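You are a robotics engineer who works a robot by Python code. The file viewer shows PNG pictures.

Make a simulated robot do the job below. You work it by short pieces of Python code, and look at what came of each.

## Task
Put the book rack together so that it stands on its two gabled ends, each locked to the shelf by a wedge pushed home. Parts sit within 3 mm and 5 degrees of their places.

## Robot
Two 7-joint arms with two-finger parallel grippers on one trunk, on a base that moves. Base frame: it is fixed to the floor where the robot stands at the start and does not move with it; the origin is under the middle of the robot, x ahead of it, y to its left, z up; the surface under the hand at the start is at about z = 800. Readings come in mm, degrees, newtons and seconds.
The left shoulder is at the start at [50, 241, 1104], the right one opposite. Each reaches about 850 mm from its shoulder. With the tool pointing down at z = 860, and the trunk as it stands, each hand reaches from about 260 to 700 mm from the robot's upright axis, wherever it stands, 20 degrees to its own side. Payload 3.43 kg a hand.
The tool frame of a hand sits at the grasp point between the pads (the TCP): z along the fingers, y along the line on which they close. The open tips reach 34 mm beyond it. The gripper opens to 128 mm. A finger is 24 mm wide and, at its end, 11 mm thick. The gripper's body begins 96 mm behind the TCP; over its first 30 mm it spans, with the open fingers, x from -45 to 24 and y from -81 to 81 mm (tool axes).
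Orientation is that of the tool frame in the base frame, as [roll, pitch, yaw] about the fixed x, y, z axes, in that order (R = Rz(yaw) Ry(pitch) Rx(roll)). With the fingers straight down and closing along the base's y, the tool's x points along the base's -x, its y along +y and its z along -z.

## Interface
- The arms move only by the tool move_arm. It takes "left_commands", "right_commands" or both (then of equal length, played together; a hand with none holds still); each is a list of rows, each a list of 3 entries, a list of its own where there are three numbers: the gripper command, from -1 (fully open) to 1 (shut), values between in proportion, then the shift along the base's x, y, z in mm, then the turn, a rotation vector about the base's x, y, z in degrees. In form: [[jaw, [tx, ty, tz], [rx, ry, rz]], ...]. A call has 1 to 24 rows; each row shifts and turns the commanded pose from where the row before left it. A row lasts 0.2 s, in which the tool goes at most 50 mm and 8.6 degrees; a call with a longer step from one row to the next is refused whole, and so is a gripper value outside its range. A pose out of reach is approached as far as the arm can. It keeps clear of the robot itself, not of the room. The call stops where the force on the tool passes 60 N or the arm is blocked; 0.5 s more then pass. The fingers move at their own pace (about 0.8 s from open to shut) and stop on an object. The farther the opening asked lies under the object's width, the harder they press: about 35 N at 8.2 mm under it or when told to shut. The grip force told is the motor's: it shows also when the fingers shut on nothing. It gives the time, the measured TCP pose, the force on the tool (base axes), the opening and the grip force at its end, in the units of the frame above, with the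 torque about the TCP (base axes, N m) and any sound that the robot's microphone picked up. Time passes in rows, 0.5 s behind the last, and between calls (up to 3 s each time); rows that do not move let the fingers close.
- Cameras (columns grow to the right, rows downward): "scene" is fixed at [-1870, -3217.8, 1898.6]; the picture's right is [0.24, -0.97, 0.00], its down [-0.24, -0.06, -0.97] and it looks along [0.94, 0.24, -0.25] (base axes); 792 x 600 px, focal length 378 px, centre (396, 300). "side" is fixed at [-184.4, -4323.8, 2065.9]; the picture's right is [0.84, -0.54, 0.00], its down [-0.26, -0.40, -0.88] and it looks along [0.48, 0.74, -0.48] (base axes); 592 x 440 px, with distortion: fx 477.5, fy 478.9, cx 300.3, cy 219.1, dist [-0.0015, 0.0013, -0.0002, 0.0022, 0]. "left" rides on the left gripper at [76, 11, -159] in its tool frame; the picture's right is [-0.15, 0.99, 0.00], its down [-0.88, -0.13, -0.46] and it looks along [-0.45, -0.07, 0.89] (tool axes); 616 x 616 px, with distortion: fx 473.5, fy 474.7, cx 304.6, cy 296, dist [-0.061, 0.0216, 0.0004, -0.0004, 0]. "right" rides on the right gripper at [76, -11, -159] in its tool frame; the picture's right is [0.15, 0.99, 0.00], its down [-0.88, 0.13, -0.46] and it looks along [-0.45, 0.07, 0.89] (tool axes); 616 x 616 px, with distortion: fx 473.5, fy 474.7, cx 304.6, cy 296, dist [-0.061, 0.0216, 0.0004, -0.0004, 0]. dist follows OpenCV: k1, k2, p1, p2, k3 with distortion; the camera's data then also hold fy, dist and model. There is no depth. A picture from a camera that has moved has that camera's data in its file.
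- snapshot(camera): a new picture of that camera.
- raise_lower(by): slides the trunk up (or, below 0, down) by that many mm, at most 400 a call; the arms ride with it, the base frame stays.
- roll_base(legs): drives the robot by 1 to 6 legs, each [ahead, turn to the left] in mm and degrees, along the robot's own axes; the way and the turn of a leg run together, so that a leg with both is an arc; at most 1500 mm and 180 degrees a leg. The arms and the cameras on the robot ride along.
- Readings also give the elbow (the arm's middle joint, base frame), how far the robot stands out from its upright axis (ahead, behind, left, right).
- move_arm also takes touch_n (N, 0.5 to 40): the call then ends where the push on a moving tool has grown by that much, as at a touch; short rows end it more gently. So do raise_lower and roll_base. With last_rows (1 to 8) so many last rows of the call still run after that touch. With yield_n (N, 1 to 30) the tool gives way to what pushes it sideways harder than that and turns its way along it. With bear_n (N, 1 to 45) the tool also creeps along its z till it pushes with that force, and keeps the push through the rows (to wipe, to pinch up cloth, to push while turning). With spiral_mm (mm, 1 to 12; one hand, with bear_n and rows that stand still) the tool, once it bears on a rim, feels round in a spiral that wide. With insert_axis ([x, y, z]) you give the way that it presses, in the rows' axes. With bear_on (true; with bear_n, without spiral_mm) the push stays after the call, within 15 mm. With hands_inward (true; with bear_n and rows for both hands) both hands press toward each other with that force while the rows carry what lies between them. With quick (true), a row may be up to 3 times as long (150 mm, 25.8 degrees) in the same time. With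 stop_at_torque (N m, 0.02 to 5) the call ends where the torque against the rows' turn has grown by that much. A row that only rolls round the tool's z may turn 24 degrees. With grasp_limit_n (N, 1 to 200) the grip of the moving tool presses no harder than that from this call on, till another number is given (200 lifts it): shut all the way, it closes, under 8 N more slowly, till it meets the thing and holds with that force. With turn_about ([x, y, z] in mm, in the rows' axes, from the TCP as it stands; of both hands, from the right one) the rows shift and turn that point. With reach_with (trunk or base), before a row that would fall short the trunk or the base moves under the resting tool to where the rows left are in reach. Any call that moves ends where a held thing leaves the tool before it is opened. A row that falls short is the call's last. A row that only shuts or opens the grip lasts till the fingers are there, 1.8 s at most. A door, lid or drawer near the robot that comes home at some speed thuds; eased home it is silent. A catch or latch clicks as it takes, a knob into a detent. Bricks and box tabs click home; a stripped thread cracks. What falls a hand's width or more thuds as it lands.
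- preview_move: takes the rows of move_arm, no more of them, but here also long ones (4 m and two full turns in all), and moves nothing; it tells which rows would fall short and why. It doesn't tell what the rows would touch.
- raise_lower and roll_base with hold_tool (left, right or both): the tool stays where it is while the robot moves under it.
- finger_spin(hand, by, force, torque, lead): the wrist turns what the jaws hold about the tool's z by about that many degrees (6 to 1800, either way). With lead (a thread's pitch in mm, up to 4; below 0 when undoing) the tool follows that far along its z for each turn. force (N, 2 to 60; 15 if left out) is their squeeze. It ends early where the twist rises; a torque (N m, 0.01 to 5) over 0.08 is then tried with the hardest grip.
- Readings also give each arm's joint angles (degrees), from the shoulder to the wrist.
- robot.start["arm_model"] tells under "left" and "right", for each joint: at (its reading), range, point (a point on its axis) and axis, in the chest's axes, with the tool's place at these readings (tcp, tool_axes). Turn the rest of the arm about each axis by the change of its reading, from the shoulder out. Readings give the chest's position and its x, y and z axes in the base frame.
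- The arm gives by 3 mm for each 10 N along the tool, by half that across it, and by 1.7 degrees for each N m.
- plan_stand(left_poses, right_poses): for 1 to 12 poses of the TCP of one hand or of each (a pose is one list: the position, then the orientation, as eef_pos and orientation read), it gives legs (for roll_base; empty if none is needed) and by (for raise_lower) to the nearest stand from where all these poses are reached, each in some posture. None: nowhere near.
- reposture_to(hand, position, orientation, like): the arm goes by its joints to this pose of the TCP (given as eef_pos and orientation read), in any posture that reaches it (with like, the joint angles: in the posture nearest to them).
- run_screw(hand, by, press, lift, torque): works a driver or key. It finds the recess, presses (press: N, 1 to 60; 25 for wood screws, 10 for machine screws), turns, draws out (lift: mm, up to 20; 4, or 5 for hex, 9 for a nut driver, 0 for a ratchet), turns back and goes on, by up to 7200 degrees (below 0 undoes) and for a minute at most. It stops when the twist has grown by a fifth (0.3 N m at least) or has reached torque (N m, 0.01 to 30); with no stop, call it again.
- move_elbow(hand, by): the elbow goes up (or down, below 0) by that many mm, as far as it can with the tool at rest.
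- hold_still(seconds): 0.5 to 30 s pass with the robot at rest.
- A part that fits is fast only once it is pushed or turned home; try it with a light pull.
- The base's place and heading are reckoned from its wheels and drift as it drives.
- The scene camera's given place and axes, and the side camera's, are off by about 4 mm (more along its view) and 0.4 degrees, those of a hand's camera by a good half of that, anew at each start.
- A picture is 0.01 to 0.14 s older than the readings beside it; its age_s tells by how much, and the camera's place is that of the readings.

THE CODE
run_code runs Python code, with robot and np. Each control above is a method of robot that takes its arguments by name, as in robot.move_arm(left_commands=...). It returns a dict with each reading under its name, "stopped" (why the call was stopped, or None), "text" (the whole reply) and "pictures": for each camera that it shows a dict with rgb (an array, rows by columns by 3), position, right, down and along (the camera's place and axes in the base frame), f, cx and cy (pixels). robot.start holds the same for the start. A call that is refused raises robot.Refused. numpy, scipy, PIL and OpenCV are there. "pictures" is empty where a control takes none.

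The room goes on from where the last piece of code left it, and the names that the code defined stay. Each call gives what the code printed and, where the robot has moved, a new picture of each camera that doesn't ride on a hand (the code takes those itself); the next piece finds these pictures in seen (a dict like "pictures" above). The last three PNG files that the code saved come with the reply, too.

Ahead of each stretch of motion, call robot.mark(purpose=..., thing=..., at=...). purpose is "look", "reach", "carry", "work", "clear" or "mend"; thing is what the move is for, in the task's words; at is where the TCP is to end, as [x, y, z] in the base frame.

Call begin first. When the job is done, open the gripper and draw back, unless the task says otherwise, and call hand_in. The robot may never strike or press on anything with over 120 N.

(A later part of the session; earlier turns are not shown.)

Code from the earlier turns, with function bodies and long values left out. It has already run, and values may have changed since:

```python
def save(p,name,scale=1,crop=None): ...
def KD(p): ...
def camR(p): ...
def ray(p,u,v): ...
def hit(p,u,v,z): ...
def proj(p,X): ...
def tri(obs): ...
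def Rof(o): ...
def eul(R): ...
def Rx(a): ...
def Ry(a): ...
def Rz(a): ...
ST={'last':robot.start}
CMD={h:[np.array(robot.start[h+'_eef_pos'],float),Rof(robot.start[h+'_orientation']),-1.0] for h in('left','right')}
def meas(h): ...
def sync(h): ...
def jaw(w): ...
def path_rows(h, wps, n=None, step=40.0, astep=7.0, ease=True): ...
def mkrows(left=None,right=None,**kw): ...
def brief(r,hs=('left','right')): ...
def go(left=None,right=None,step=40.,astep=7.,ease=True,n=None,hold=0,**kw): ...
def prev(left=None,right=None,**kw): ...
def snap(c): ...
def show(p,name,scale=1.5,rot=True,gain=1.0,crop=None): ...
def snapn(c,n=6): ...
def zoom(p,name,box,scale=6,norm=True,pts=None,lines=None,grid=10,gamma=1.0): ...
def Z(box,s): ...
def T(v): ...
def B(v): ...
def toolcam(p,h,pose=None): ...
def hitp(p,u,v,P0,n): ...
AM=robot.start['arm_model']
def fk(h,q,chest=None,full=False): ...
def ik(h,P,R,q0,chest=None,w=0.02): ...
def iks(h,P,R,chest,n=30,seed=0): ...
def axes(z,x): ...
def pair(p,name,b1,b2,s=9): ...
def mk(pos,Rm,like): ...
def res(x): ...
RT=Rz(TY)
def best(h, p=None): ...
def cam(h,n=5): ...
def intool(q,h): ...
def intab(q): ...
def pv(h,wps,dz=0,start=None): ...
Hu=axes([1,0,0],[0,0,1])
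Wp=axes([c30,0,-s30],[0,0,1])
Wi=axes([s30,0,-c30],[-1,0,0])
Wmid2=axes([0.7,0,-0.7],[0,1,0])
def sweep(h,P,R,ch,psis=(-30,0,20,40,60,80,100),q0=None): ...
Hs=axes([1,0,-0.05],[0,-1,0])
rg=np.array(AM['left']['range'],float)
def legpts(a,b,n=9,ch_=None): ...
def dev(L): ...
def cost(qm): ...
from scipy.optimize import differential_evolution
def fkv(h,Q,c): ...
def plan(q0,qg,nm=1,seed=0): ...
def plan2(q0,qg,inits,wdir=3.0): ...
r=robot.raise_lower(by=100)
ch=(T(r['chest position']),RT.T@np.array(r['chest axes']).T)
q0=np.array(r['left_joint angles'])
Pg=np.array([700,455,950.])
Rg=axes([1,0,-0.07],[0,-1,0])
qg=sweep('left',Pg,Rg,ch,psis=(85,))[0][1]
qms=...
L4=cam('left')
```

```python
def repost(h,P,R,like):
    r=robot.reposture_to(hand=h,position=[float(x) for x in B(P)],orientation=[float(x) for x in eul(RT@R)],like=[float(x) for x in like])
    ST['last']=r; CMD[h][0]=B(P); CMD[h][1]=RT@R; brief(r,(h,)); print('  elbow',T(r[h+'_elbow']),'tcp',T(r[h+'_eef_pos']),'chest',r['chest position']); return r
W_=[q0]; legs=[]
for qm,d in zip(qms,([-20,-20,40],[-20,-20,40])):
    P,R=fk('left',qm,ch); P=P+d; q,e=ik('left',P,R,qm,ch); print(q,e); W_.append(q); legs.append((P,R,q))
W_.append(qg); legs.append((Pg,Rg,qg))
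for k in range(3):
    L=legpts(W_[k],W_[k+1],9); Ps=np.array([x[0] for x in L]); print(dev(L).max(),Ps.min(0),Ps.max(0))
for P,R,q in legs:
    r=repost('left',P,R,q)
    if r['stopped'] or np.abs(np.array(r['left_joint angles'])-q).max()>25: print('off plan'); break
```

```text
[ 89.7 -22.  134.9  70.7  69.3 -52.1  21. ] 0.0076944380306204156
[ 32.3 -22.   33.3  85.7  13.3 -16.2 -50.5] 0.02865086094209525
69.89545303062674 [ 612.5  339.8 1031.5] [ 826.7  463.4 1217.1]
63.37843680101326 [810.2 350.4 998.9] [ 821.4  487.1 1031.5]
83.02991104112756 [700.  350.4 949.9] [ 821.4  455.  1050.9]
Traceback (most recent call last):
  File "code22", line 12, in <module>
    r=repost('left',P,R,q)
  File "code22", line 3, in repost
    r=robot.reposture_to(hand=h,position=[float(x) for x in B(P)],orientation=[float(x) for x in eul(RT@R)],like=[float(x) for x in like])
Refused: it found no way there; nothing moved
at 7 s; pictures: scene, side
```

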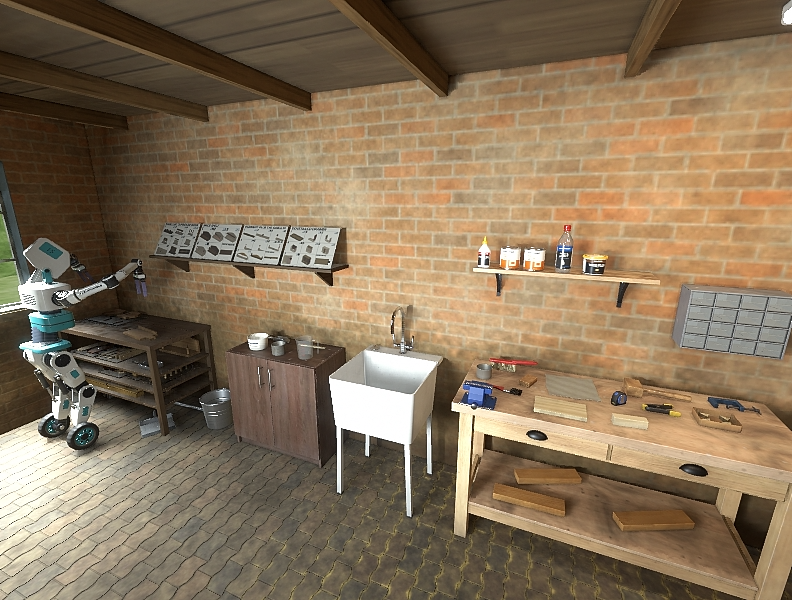

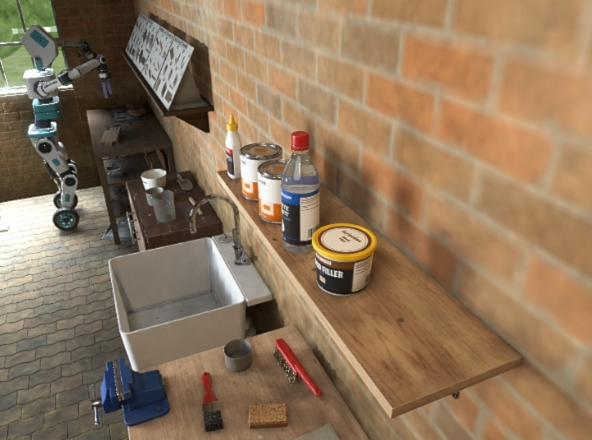

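```python
rg_true=rg.copy()
def plan3(q0,qg,inits,q2min=-8,zmin=1000,ymax=470,wdir=3.0,q3max=125):
    n=10; f=np.linspace(0,1,n+1)[1:]; nm=len(inits)
    def cost(X):
        X=X.T; S=len(X); Wp_=[np.tile(q0,(S,1))]+[X[:,7*k:7*k+7] for k in range(nm)]+[np.tile(qg,(S,1))]
        Q=np.concatenate([Wp_[0][:,None]]+[Wp_[k][:,None]+f[None,:,None]*(Wp_[k+1]-Wp_[k])[:,None] for k in range(nm+1)],1)
        P,R,pts=fkv('left',Q.reshape(-1,7),ch[0]); P=P.reshape(S,-1,3); Wr=pts[5].reshape(S,-1,3); Zs=R[:,:,2].reshape(S,-1,3)
        c=np.linalg.norm(np.diff(P,axis=1),axis=2).sum(1)+0.7*np.linalg.norm(np.diff(Wr,axis=1),axis=2).sum(1)+wdir*57.3*np.linalg.norm(np.diff(Zs,axis=1),axis=2).sum(1)
        c+=0.3*sum(np.abs(Wp_[k+1]-Wp_[k]).max(1) for k in range(nm+1))+0.15*sum(np.abs(Wp_[k+1]-Wp_[k]).sum(1) for k in range(nm+1))
        c+=2*np.maximum(P[:,:,1]-ymax,0).sum(1)+2*np.maximum(zmin-P[:,:-4,2],0).sum(1)+2*np.maximum(P[:,:,0]-860,0).sum(1)
        return c
    l=rg[:,0]+15;hh=rg[:,1]-15;l[1]=q2min;hh[2]=q3max
    lo=np.tile(l,nm);hi=np.tile(hh,nm); m=np.array(inits,float).ravel(); rs=np.random.RandomState(0); C=np.eye(7*nm)*100
    for it in range(120):
        X=np.clip(rs.multivariate_normal(m,C,300),lo,hi); c=cost(X.T); E=X[np.argsort(c)[:40]]
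        C=0.6*C+0.4*((E-m).T@(E-m)/40); m=E.mean(0)
    return cost(m[:,None])[0],m.reshape(nm,7)
f_,qms=plan3(q0,qg,[[79,-8,125,55,81,-47,18],[34,-8,34,74,34,-8,-72]]); print(f_,qms)
W_=[q0]+list(qms)+[qg]
for k in range(3):
    L=legpts(W_[k],W_[k+1],5); print(' dev',dev(L).max())
    for P,R,pts in L[1:]: print('   ',P,R[:,2],pts[3],pts[5])
```

```text
2747.3507199330065 [[105.4  -8.  107.4  17.6 131.8 -53.7  24.3]
 [ 47.9  -8.   30.4  91.5  37.3 -27.9 -60.9]]
 dev 64.88801038069408
    [ 777.8  427.5 1336. ] [ 0.8  0.3 -0.5] [ 343.8  176.5 1443.7] [ 582.4  359.3 1449.5]
    [ 850.8  470.1 1459.8] [0.9 0.5 0.1] [ 396.   193.2 1399.2] [ 649.4  348.  1446. ]
    [ 861.4  463.9 1510.1] [0.6 0.6 0.4] [ 436.3  209.7 1343.1] [ 711.   311.4 1411.1]
    [ 850.2  436.2 1452.5] [0.4 0.8 0.5] [ 462.5  226.  1278.8] [ 756.1  253.1 1337.1]
 dev 68.28782218622923
    [ 858.   468.3 1389.3] [0.5 0.5 0.7] [ 472.   226.9 1208.5] [ 745.9  350.4 1218.3]
    [ 862.8  470.2 1327.3] [0.7 0.2 0.7] [ 465.1  225.6 1137.9] [ 697.1  414.3 1168.8]
    [ 848.7  454.8 1284.5] [0.9 0.1 0.5] [ 441.8  222.2 1070.1] [ 646.4  419.5 1168.2]
    [ 811.   402.9 1279.5] [0.9 0.2 0.4] [ 402.6  217.1 1008.6] [ 600.9  365.8 1178.6]
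 dev 51.09604645790451
    [ 806.9  447.1 1213.8] [0.9 0.2 0.3] [360.3 310.8 971.1] [ 585.5  393.1 1152.5]
    [ 790.   469.1 1147.2] [0.9 0.3 0.2] [299.4 398.7 966.7] [ 567.1  405.  1103.3]
    [ 760.9  465.3 1063.9] [1.  0.2 0.1] [237.  473.  999.5] [ 531.   420.9 1034.3]
    [700.  455.  949.9] [ 1.  -0.  -0.1] [ 189.9  527.3 1065. ] [464.5 455.  966.4]
at 7 s; pictures: none, as the robot has not moved
```

```python
f_,qms=plan3(q0,qg,[[79,-15,125,55,81,-47,18],[34,-15,34,74,34,-8,-72]],q2min=-15,ymax=490,zmin=1000,q3max=135); print(f_,qms)
W_=[q0]+list(qms)+[qg]; ok=True
for k in range(3):
    L=legpts(W_[k],W_[k+1],5); print(' dev',dev(L).max())
    for P,R,pts in L[1:]: print('   ',P,R[:,2],pts[3],pts[5])
```

```text
2162.197758570743 [[ 80.9 -15.  124.3  52.5  82.5 -50.1  14.8]
 [ 37.5 -15.   37.1  74.2  41.7 -12.5 -72.4]]
 dev 85.05662542249544
    [ 738.4  424.9 1183.2] [ 0.6  0.3 -0.7] [ 367.4  166.4 1420.3] [ 596.1  350.8 1356.4]
    [ 824.2  479.9 1150.3] [ 0.7  0.6 -0.4] [ 429.4  173.  1341. ] [ 658.1  346.4 1251.7]
    [ 863.   492.5 1106.3] [ 0.7  0.7 -0.1] [ 461.7  179.5 1245.2] [ 688.5  334.5 1123. ]
    [ 845.6  467.9 1043.3] [0.7 0.6 0.3] [ 460.4  186.  1143.6] [677.5 314.7 980.3]
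 dev 47.484363043488706
    [ 846.7  488.1 1016.8] [0.8 0.5 0.2] [ 447.   188.9 1094.7] [647.1 372.8 966.2]
    [ 845.5  490.2 1001.3] [0.9 0.4 0.1] [ 425.5  189.1 1049.4] [630.3 396.6 976.1]
    [ 846.7  463.1 1002.5] [0.9 0.4 0. ] [ 396.1  186.6 1008.3] [626.6 378.8 991.4]
    [ 848.7  391.5 1015. ] [1.  0.3 0.1] [358.9 181.7 972.1] [624.4 320.5 996.9]
 dev 90.51349419052028
    [ 821.7  464.9 1039.1] [1.  0.3 0.1] [328.5 284.4 942.4] [ 597.1  395.  1019.7]
    [ 793.5  490.2 1042. ] [1.  0.3 0.1] [280.2 382.8 947.7] [ 567.5  424.4 1026. ]
    [ 759.2  480.6 1014.8] [1.  0.2 0. ] [229.1 466.7 990.1] [ 527.8  435.5 1003.8]
    [700.  455.  949.9] [ 1.  -0.  -0.1] [ 189.9  527.3 1065. ] [464.5 455.  966.4]
at 7 s; pictures: none, as the robot has not moved
```

```python
legs=[(*fk('left',q,ch),q) for q in qms]+[(Pg,Rg,qg)]
for P,R,q in legs:
    try: r=repost('left',P,R,q)
    except robot.Refused as e: print('refused',e); break
    if r['stopped'] or np.abs(np.array(r['left_joint angles'])-q).max()>25: print('off plan'); break
```

```text
refused it found no way there; nothing moved
at 7 s; pictures: scene, side
```

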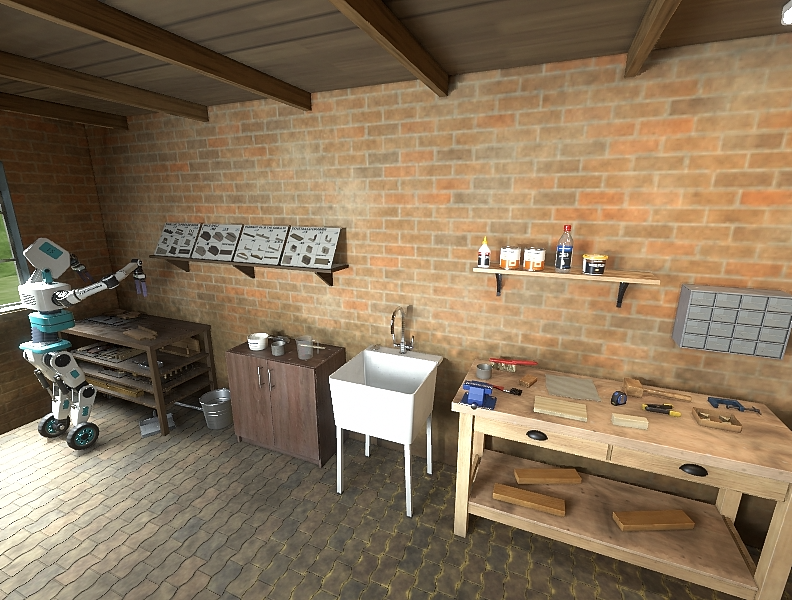

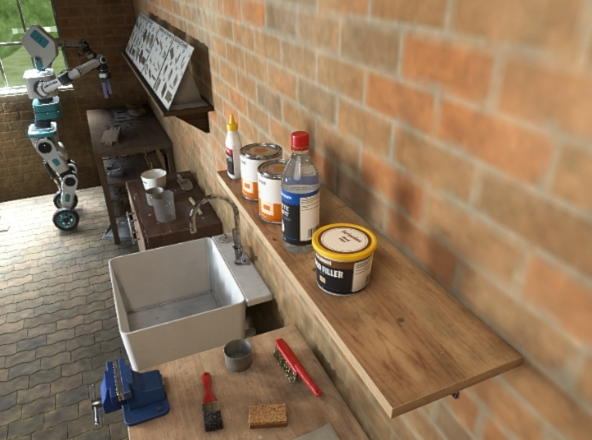

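```python
Pa=np.array([730,335,1020.]);Ra=axes([1,0.15,-0.1],[0,-1,0.6])
qa=sweep('left',Pa,Ra,ch,psis=(75,))[0][1]; print(qa)
Pb=np.array([800,335,1030.]);Rb=legs[1][1]
qb,e=ik('left',Pb,Rb,legs[1][2],ch); print(qb,e)
for P,R,q in[(Pa,Ra,qa),(Pb,Rb,qb)]:
    try: r=repost('left',P,R,q); break
    except robot.Refused as e: print('refused',e)
```

```text
[  35.6   57.5  -53.9  111.9  -23.4  -54.4 -151.2]
[ 26.4 -22.   27.   91.2   8.7 -13.8 -38. ] 0.04667145780888005
t 12.1 stopped: stopped (left hand): the arm was blocked (hand on something outside); the commanded pose is now the measured one
  left [657.3, 349.9, 1356.9] [50.1, -12.4, 18.8] F [0.5, 0.7, -0.1] T [0.02, 0.0, -0.01] open 128.0 grip 0.0 q [58.1, 25.1, 44.6, 66.8, -65.3, 97.9, 35.1]
  | the left wrist leant on something, up to 23 N
  | stops so far: 1
  | stopped (left hand): the arm was blocked (hand on something outside); the commanded pose is now the measured one
  elbow [ 402.5  394.3 1066.3] tcp [ 594.5  448.4 1356.9] chest [111.5, -9.3, 1202.8]
at 12 s; pictures: scene, side
```

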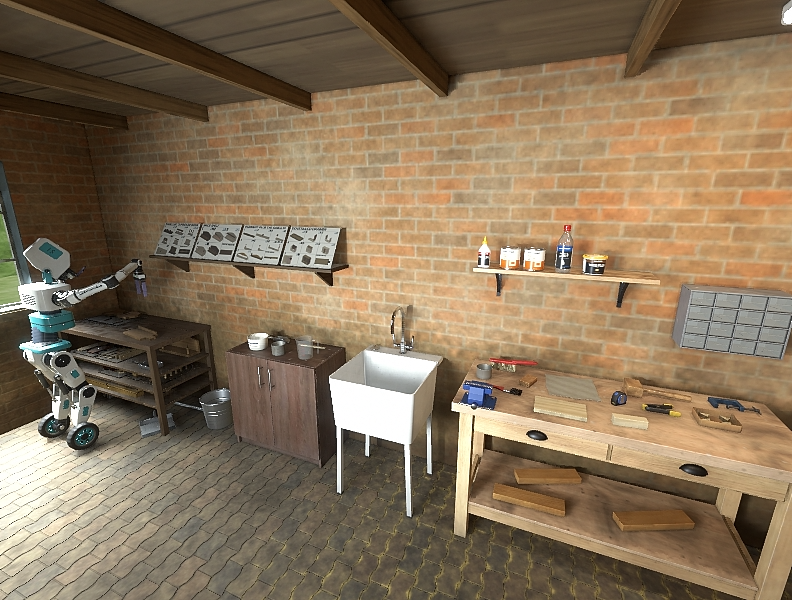

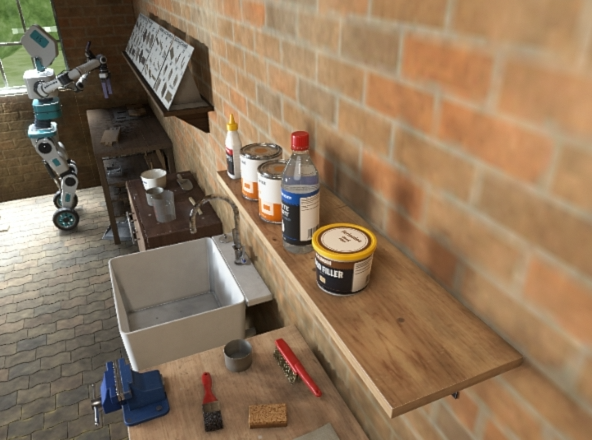

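```python
sync('left')
qn=np.array(ST['last']['left_joint angles']); P,R,pts=fk('left',qn,ch,True)
print(P,R.T,np.array(pts))
p=cam('left',1); show(p,'a.png',1.5)
zoom(seen['scene'],'b.png',(20,220,220,380),7,norm=False,grid=0)
zoom(seen['side'],'c.png',(10,20,170,160),8,norm=False,grid=0)
print('wall', T(hit(L4,*Z((0,0),2.4)(1283,405),800)),T(hit(L4,*Z((0,0),2.4)(1277,455),800)))
```

```text
[ 596.7  447.7 1356.4] [[ 0.9  0.5  0.2]
 [-0.4  0.5  0.7]
 [ 0.2 -0.7  0.6]] [[ 162.3  185.8 1202.6]
 [ 162.3  250.2 1202.6]
 [ 233.8  289.6 1158.1]
 [ 403.   394.4 1069.5]
 [ 456.2  469.4 1103.7]
 [ 541.2  622.7 1208.1]
 [ 554.1  581.9 1242.7]]
wall [960.7 627.4 800. ] [1000.4  629.6  800. ]
at 12 s; pictures: a.png, b.png, c.png
```

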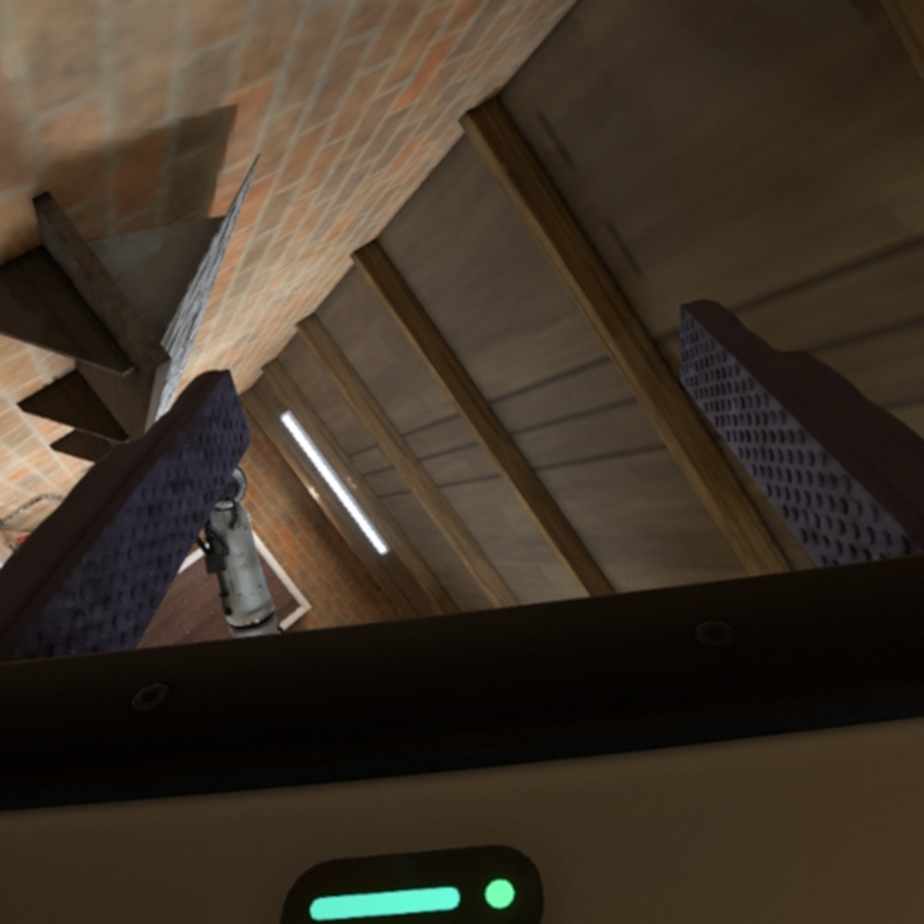

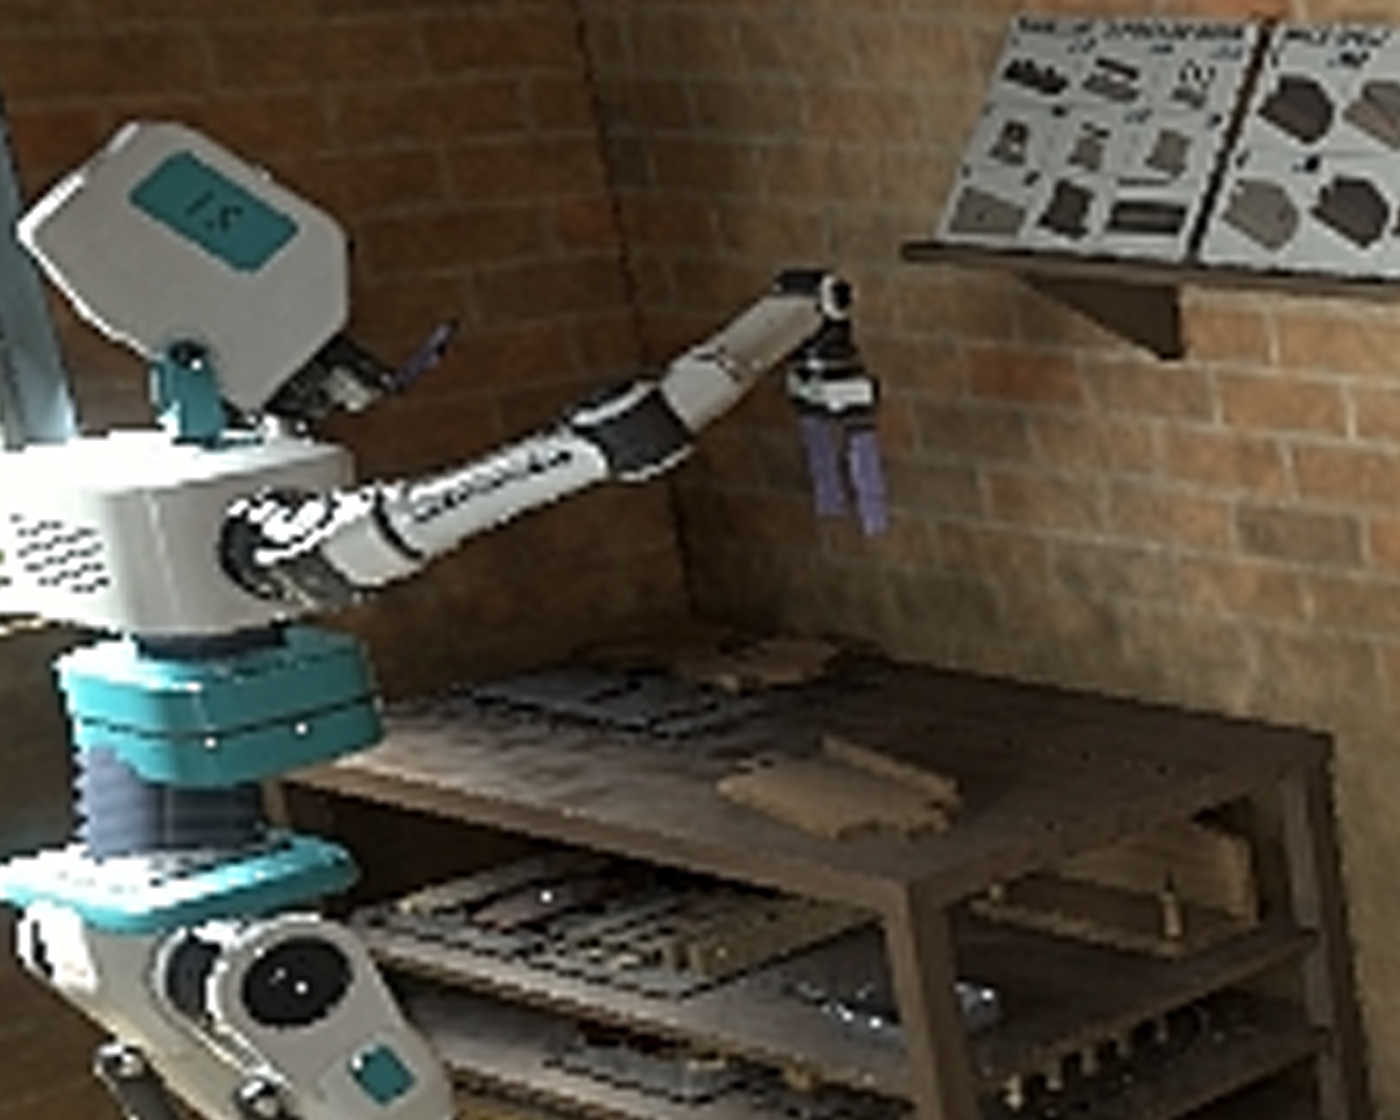

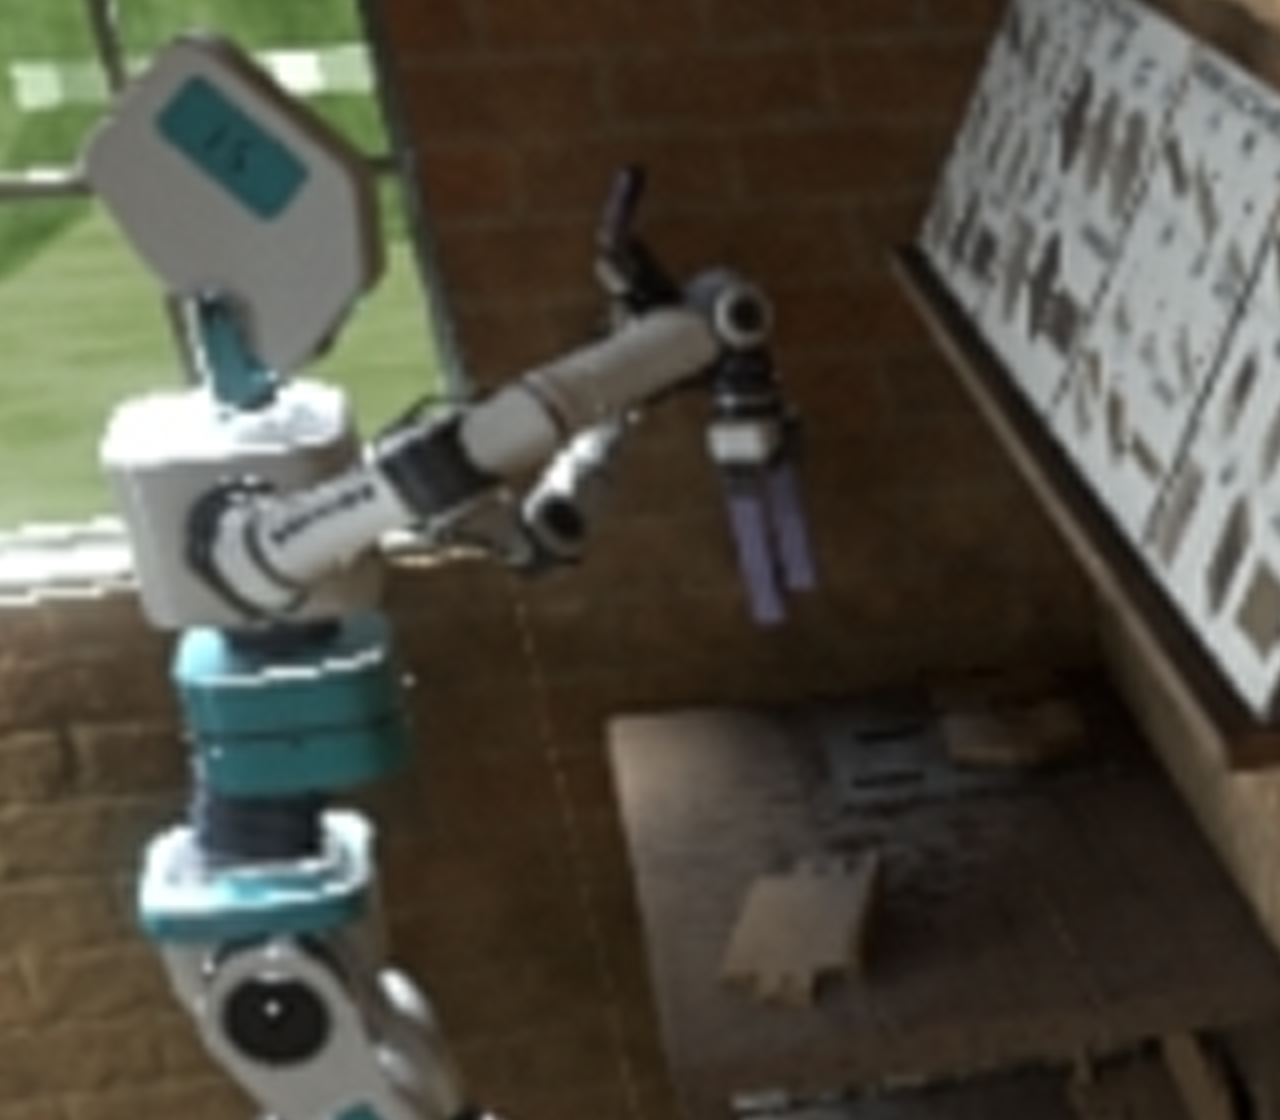

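```python
qg2=sweep('left',Pg,Rg,ch,psis=(75,))[0][1]; print(qg2)
def jpath(qs,n):
    out=[]
    for a,b in zip(qs[:-1],qs[1:]): out+=[fk('left',a+f*(b-a),ch,True) for f in np.linspace(0,1,n+1)[1:]]
    return out
for qs in([qn,qg2],[qn,np.array([35,35,-5,95,-60,20,-60.]),qg2],[qn,np.array([30,35,-15,100,-63,0,-90.]),qg2]):
    L=jpath(qs,12//(len(qs)-1))
    for P,R,pts in L: print('   ',P,R[:,2],pts[3],pts[5])
    pv('left',[(P,R) for P,R,_ in L])
    pv('left',[(P,R) for P,R,_ in L]+[([700,462,885],Hs),([790,462,880],Hs),([770,440,950],Hs),([640,80,905],Rz(-15)@Hu),([630,20,895],Rz(-15)@Hu)])
```

```text
[  -1.6   58.2  -15.5   96.9  -59.2  -15.7 -153.3]
    [ 623.2  453.9 1349.6] [ 0.4 -0.7  0.6] [ 386.   406.3 1054. ] [ 535.6  618.7 1205.3]
    [ 649.9  458.4 1337.1] [ 0.5 -0.6  0.6] [ 367.7  417.8 1040.7] [ 533.   611.4 1200.6]
    [ 675.7  461.2 1318.7] [ 0.6 -0.6  0.5] [ 348.4  429.  1029.7] [ 532.9  601.  1193.2]
    [ 699.5  462.6 1294.5] [ 0.7 -0.5  0.5] [ 328.4  439.7 1021. ] [ 534.2  588.1 1182.2]
    [ 720.3  462.6 1264.5] [ 0.8 -0.5  0.4] [ 308.   450.  1014.6] [ 536.   573.1 1167. ]
    [ 736.9  461.6 1229.2] [ 0.8 -0.4  0.3] [ 287.5  459.9 1010.6] [ 537.   556.7 1147.5]
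    [ 748.4  459.9 1189.1] [ 0.9 -0.3  0.3] [ 267.1  469.4 1009.1] [ 536.1  539.3 1123.7]
    [ 753.8  457.8 1145. ] [ 0.9 -0.3  0.2] [ 247.1  478.5 1009.8] [ 531.9  521.4 1096.1]
    [ 752.2  455.8 1097.7] [ 1.  -0.2  0.1] [ 227.9  487.2 1012.8] [ 523.4  503.7 1065.4]
    [ 743.   454.4 1048.4] [ 1.  -0.1  0.1] [ 209.6  495.4 1017.9] [ 509.7  486.4 1032.7]
    [725.7 454.  998.7] [ 1.  -0.1 -0. ] [ 192.6  503.3 1025.1] [490.2 470.  999.2]
    [700.  454.9 949.9] [ 1.  -0.  -0.1] [ 177.   510.7 1034.1] [464.5 455.  966.4]
every row is in reach
left hand would fall short: row 17 (row 17: the arm would meet the robot's body; short by 30.0 mm and 0.0 degrees; another posture of the arm reaches the last pose; with reach_with the robot looks for a place from which the rows are in reach)
    [ 629.7  433.5 1368.4] [ 0.4 -0.7  0.6] [ 392.   400.3 1057. ] [ 545.5  598.9 1222.5]
    [ 662.   413.3 1371.6] [ 0.5 -0.7  0.6] [ 380.2  405.9 1045.2] [ 553.7  567.8 1229.8]
    [ 691.8  387.9 1365.2] [ 0.5 -0.6  0.6] [ 367.5  411.3 1034.1] [ 563.4  530.9 1228.2]
    [ 717.5  358.6 1349. ] [ 0.6 -0.6  0.6] [ 354.1  416.5 1023.6] [ 572.1  489.7 1217.3]
    [ 737.2  326.9 1323. ] [ 0.7 -0.5  0.5] [ 339.9  421.6 1013.9] [ 577.  446. 1197.]
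    [ 749.5  294.9 1287.6] [ 0.7 -0.5  0.5] [ 324.8  426.6 1005.2] [ 575.9  401.6 1168.6]
    [ 761.2  320.3 1227.3] [ 0.8 -0.4  0.4] [297.1 442.9 999.6] [ 566.2  410.5 1129.6]
    [ 764.3  346.6 1166.7] [ 0.9 -0.3  0.3] [269.6 458.3 998.5] [ 552.6  419.4 1092.2]
    [ 759.2  373.5 1107.4] [ 0.9 -0.2  0.2] [ 243.2  472.9 1001.7] [ 535.3  428.2 1056.8]
    [ 746.3  400.7 1050.6] [ 1.  -0.2  0.1] [ 218.5  486.5 1009. ] [ 514.7  437.1 1023.7]
    [726.2 427.9 997.8] [ 1.  -0.1  0. ] [ 196.3  499.1 1020. ] [491.  446.  993.5]
    [700.  454.9 949.9] [ 1.  -0.  -0.1] [ 177.   510.7 1034.1] [464.5 455.  966.4]
every row is in reach
left hand would fall short: row 17 (row 17: the arm would meet the robot's body; short by 18.0 mm and 0.0 degrees; another posture of the arm reaches the last pose; with reach_with the robot looks for a place from which the rows are in reach)
    [ 641.3  430.5 1368.3] [ 0.4 -0.7  0.6] [ 390.2  399.9 1053.9] [ 548.9  591.6 1222.6]
    [ 683.4  405.8 1366.5] [ 0.5 -0.6  0.6] [ 376.2  405.  1039. ] [ 560.9  550.7 1226.2]
    [ 719.3  374.8 1351. ] [ 0.6 -0.5  0.6] [ 360.9  409.9 1025. ] [ 572.9  502.5 1217. ]
    [ 745.9  339.7 1322.3] [ 0.7 -0.5  0.5] [ 344.4  414.5 1012. ] [ 580.6  449.7 1194.7]
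    [ 760.6  303.4 1281.3] [ 0.8 -0.4  0.5] [ 326.6  419.1 1000.2] [ 579.6  395.1 1160.8]
    [ 761.4  269.1 1229.9] [ 0.8 -0.3  0.5] [307.5 423.7 989.8] [ 566.5  341.9 1118.5]
    [ 764.8  300.1 1175.7] [ 0.9 -0.3  0.4] [282.2 440.6 988.5] [ 555.4  361.5 1085.8]
    [ 761.8  331.5 1123.5] [ 0.9 -0.2  0.3] [257.6 456.6 991. ] [ 541.2  380.9 1055.7]
    [ 753.1  362.9 1074.2] [ 1.  -0.2  0.2] [234.3 471.7 997.1] [ 524.5  400.1 1028.6]
    [ 739.3  394.1 1028.5] [ 1.  -0.1  0.1] [ 212.7  485.8 1006.5] [ 505.8  418.9 1004.6]
    [721.3 424.9 986.9] [ 1.  -0.1  0. ] [ 193.5  498.8 1019. ] [485.6 437.2 983.9]
    [700.  454.9 949.9] [ 1.  -0.  -0.1] [ 177.   510.7 1034.1] [464.5 455.  966.4]
every row is in reach
every row is in reach
at 12 s; pictures: scene, side
```

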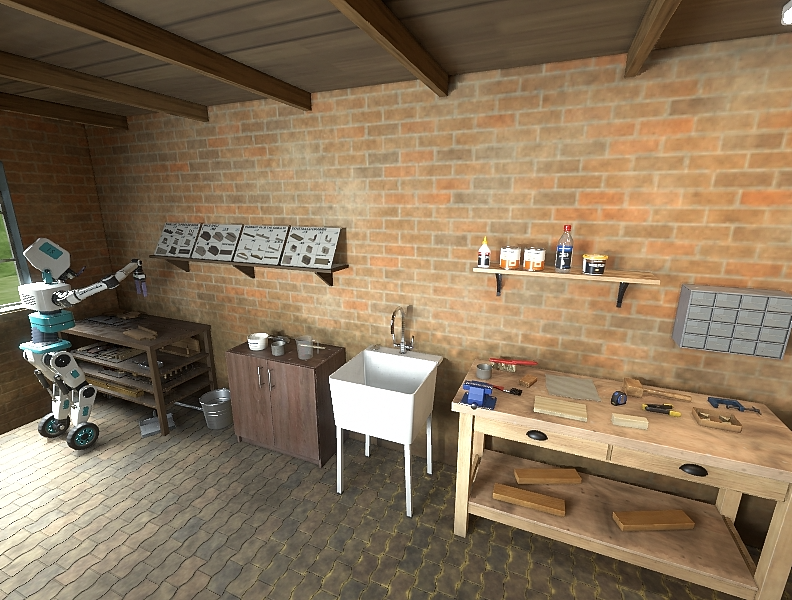

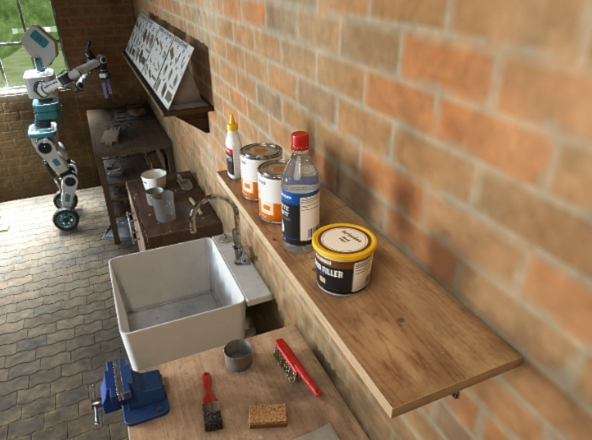

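```python
later=[([700,462,885],Hs),([790,462,880],Hs),([770,440,950],Hs),([640,80,905],Rz(-15)@Hu),([630,20,895],Rz(-15)@Hu),([600,200,960],Wp),([660,370,830],Wp),([650,300,950],Wp),([640,180,980],Wmid2),([640,40,960],Rz(-15)@Rx(-10)@Wi)]
for name,qs in dict(a=[qn,np.array([35,35,-5,95,-60,20,-60.]),qg2],b=[qn,np.array([30,35,-15,100,-63,0,-90.]),qg2],c=[qn,np.array([25,42,-12,100,-60,0,-90.]),qg2],d=[qn,np.array([20,45,-15,100,-60,-15,-110.]),qg2]).items():
    L=jpath(qs,6); print(name,np.array([x[0] for x in L]).min(0))
    try: pv('left',[(P,R) for P,R,_ in L]+later)
    except robot.Refused as e: print(e)
```

```text
a [629.7 294.9 949.9]
left hand would fall short: row 17 (row 17: the arm would meet the robot's body; short by 18.0 mm and 0.0 degrees; another posture of the arm reaches the last pose; with reach_with the robot looks for a place from which the rows are in reach)
b [641.3 269.1 949.9]
every row is in reach
c [637.5 323.4 949.9]
every row is in reach
d [644.5 375.6 949.9]
every row is in reach
at 12 s; pictures: scene, side
```

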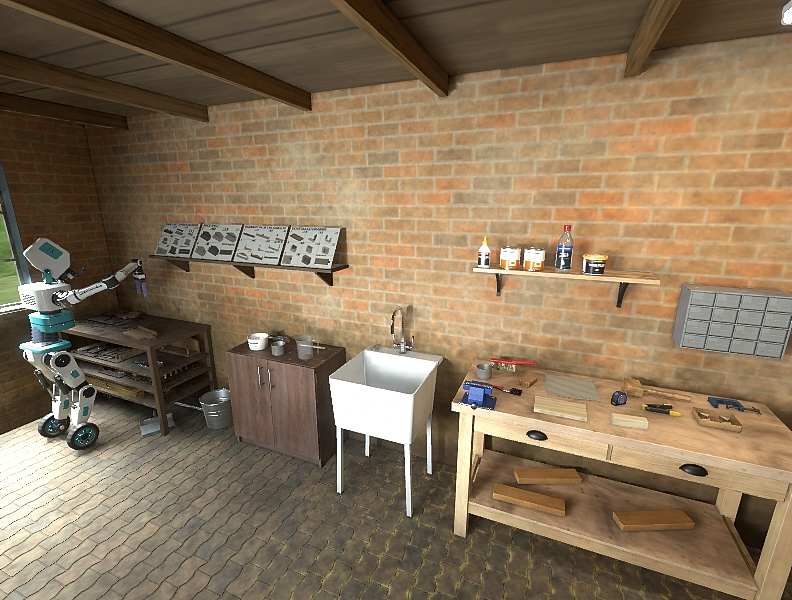

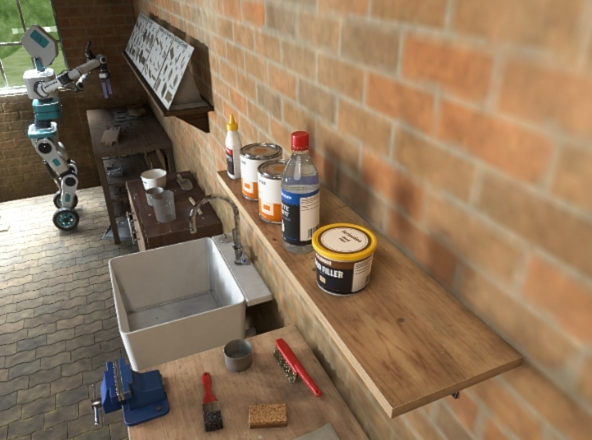

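```python
def tw(P,R,j): return (B(P),RT@R,j)
def tabpose(h): P,R=best(h); return T(P),RT.T@R
L=jpath([qn,np.array([25,42,-12,100,-60,0,-90.]),qg2],6)
hull=np.array([[x,y,z] for x in(-45,24) for y in(-81,81) for z in(-96,-150)]+[[100,11,-160],[0,0,-236],[0,75,34],[0,-75,34]])
print([round((P+hull@R.T)[:,1].max()) for P,R,_ in L])
Ppre=np.array([700,460,915.]);Rpre=axes([1,0,-0.05],[0,-1,0])
wps=[tw(P,R,-1) for P,R,_ in L[:-1]]+[tw(Ppre,Rpre,-1)]
rows,_=mkrows(wps,None,step=45,astep=8); print(len(rows['left_commands']))
robot.mark(purpose='mend',thing='left wrist off the wall, on to the first gabled end',at=[float(x) for x in B(Ppre)])
r=go(wps,step=45,astep=8.3); print(T(r['left_elbow']),tabpose('left')[0])
L5=cam('left'); zoom(L5,'a.png',(0,0,616,420),2.4,norm=95,grid=20)
```

```text
[620, 598, 551, 515, 481, 449, 469, 484, 494, 500, 502, 500]
28
t 18.5 stopped: None
  left [765.0, 345.8, 915.5] [-93.4, -0.1, -99.0] F [0.3, -0.7, -0.1] T [-0.01, 0.01, 0.01] open 128.0 grip 0.1 q [4.3, 10.8, 28.2, 90.0, -104.9, 30.5, -156.1]
  | left joints allow a turn about the tool's z of: [100.0, -330.0]
  | stops so far: 1
[200.4 316.9 903.6] [701.1 460.8 915. ]
at 18 s; pictures: scene, side, a.png
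```

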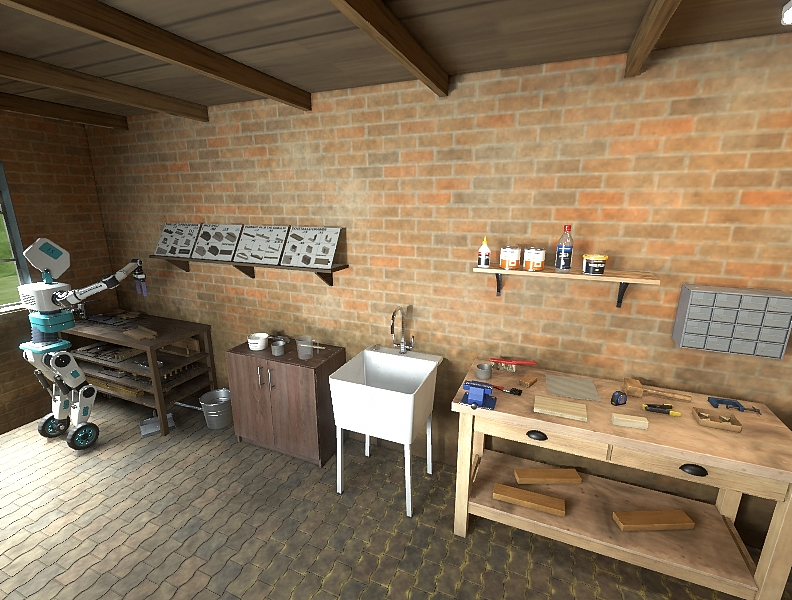

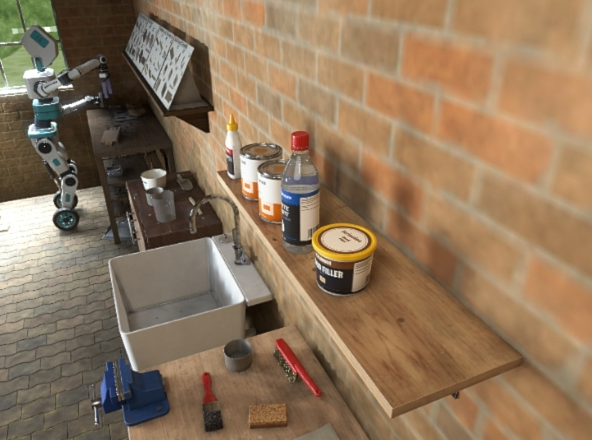

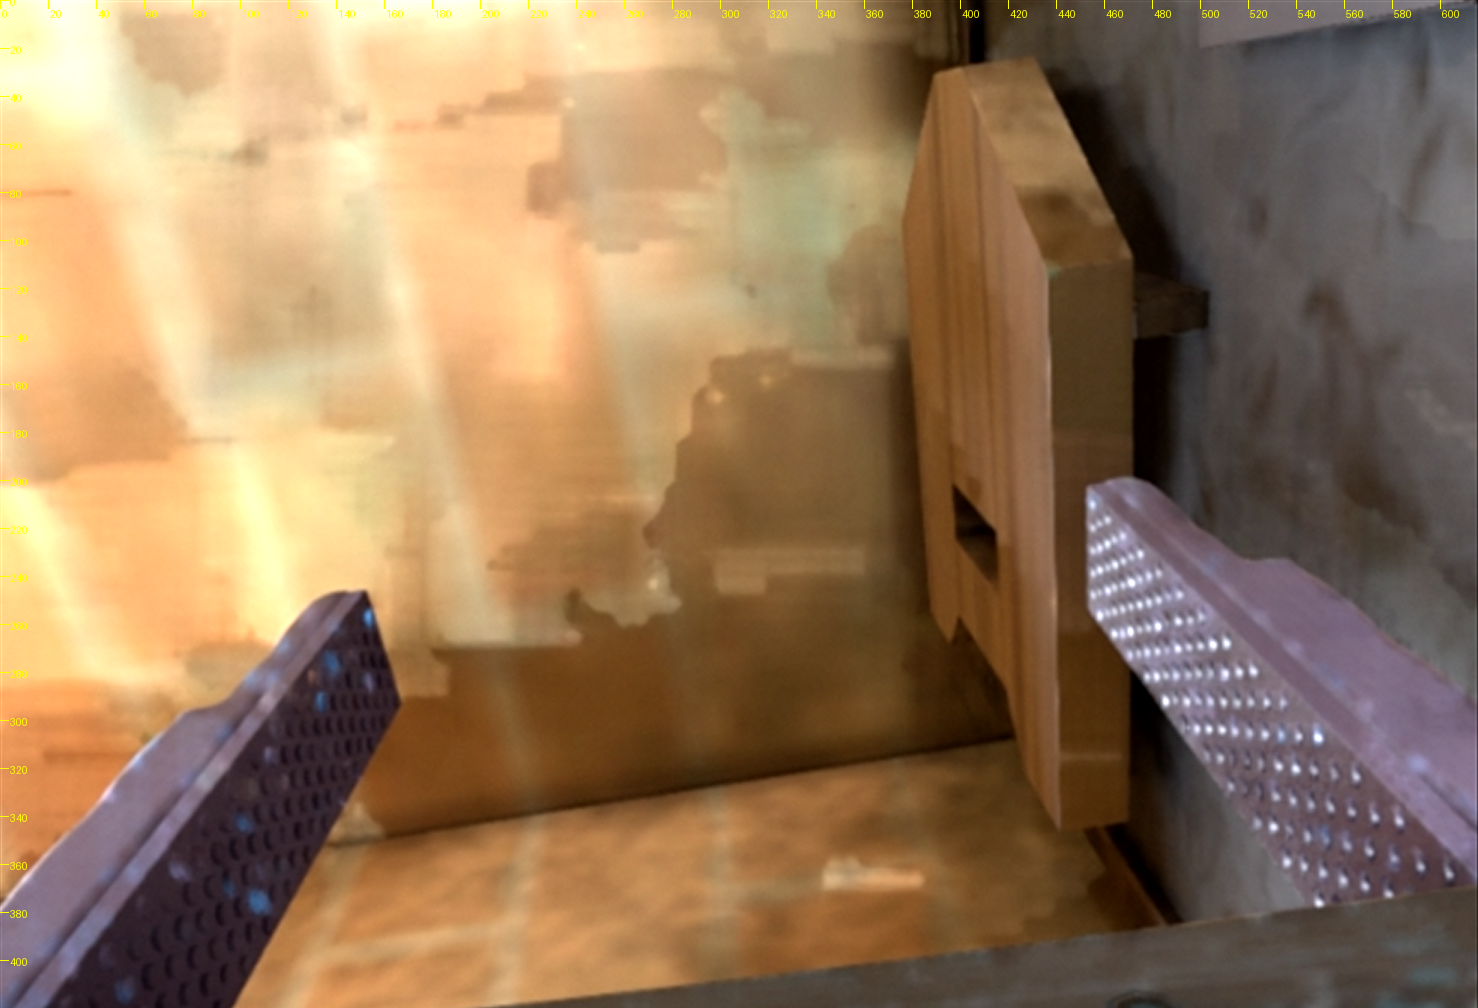

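```python
zoom(L5,'a.png',(370,10,530,160),9,norm=99,gamma=0.7)
zoom(L5,'b.png',(370,190,520,360),8,norm=95,gamma=0.7)
zoom(L4,'c.png',(345,55,515,210),8,norm=99)
```

```text
at 18 s; pictures: a.png, b.png, c.png
```

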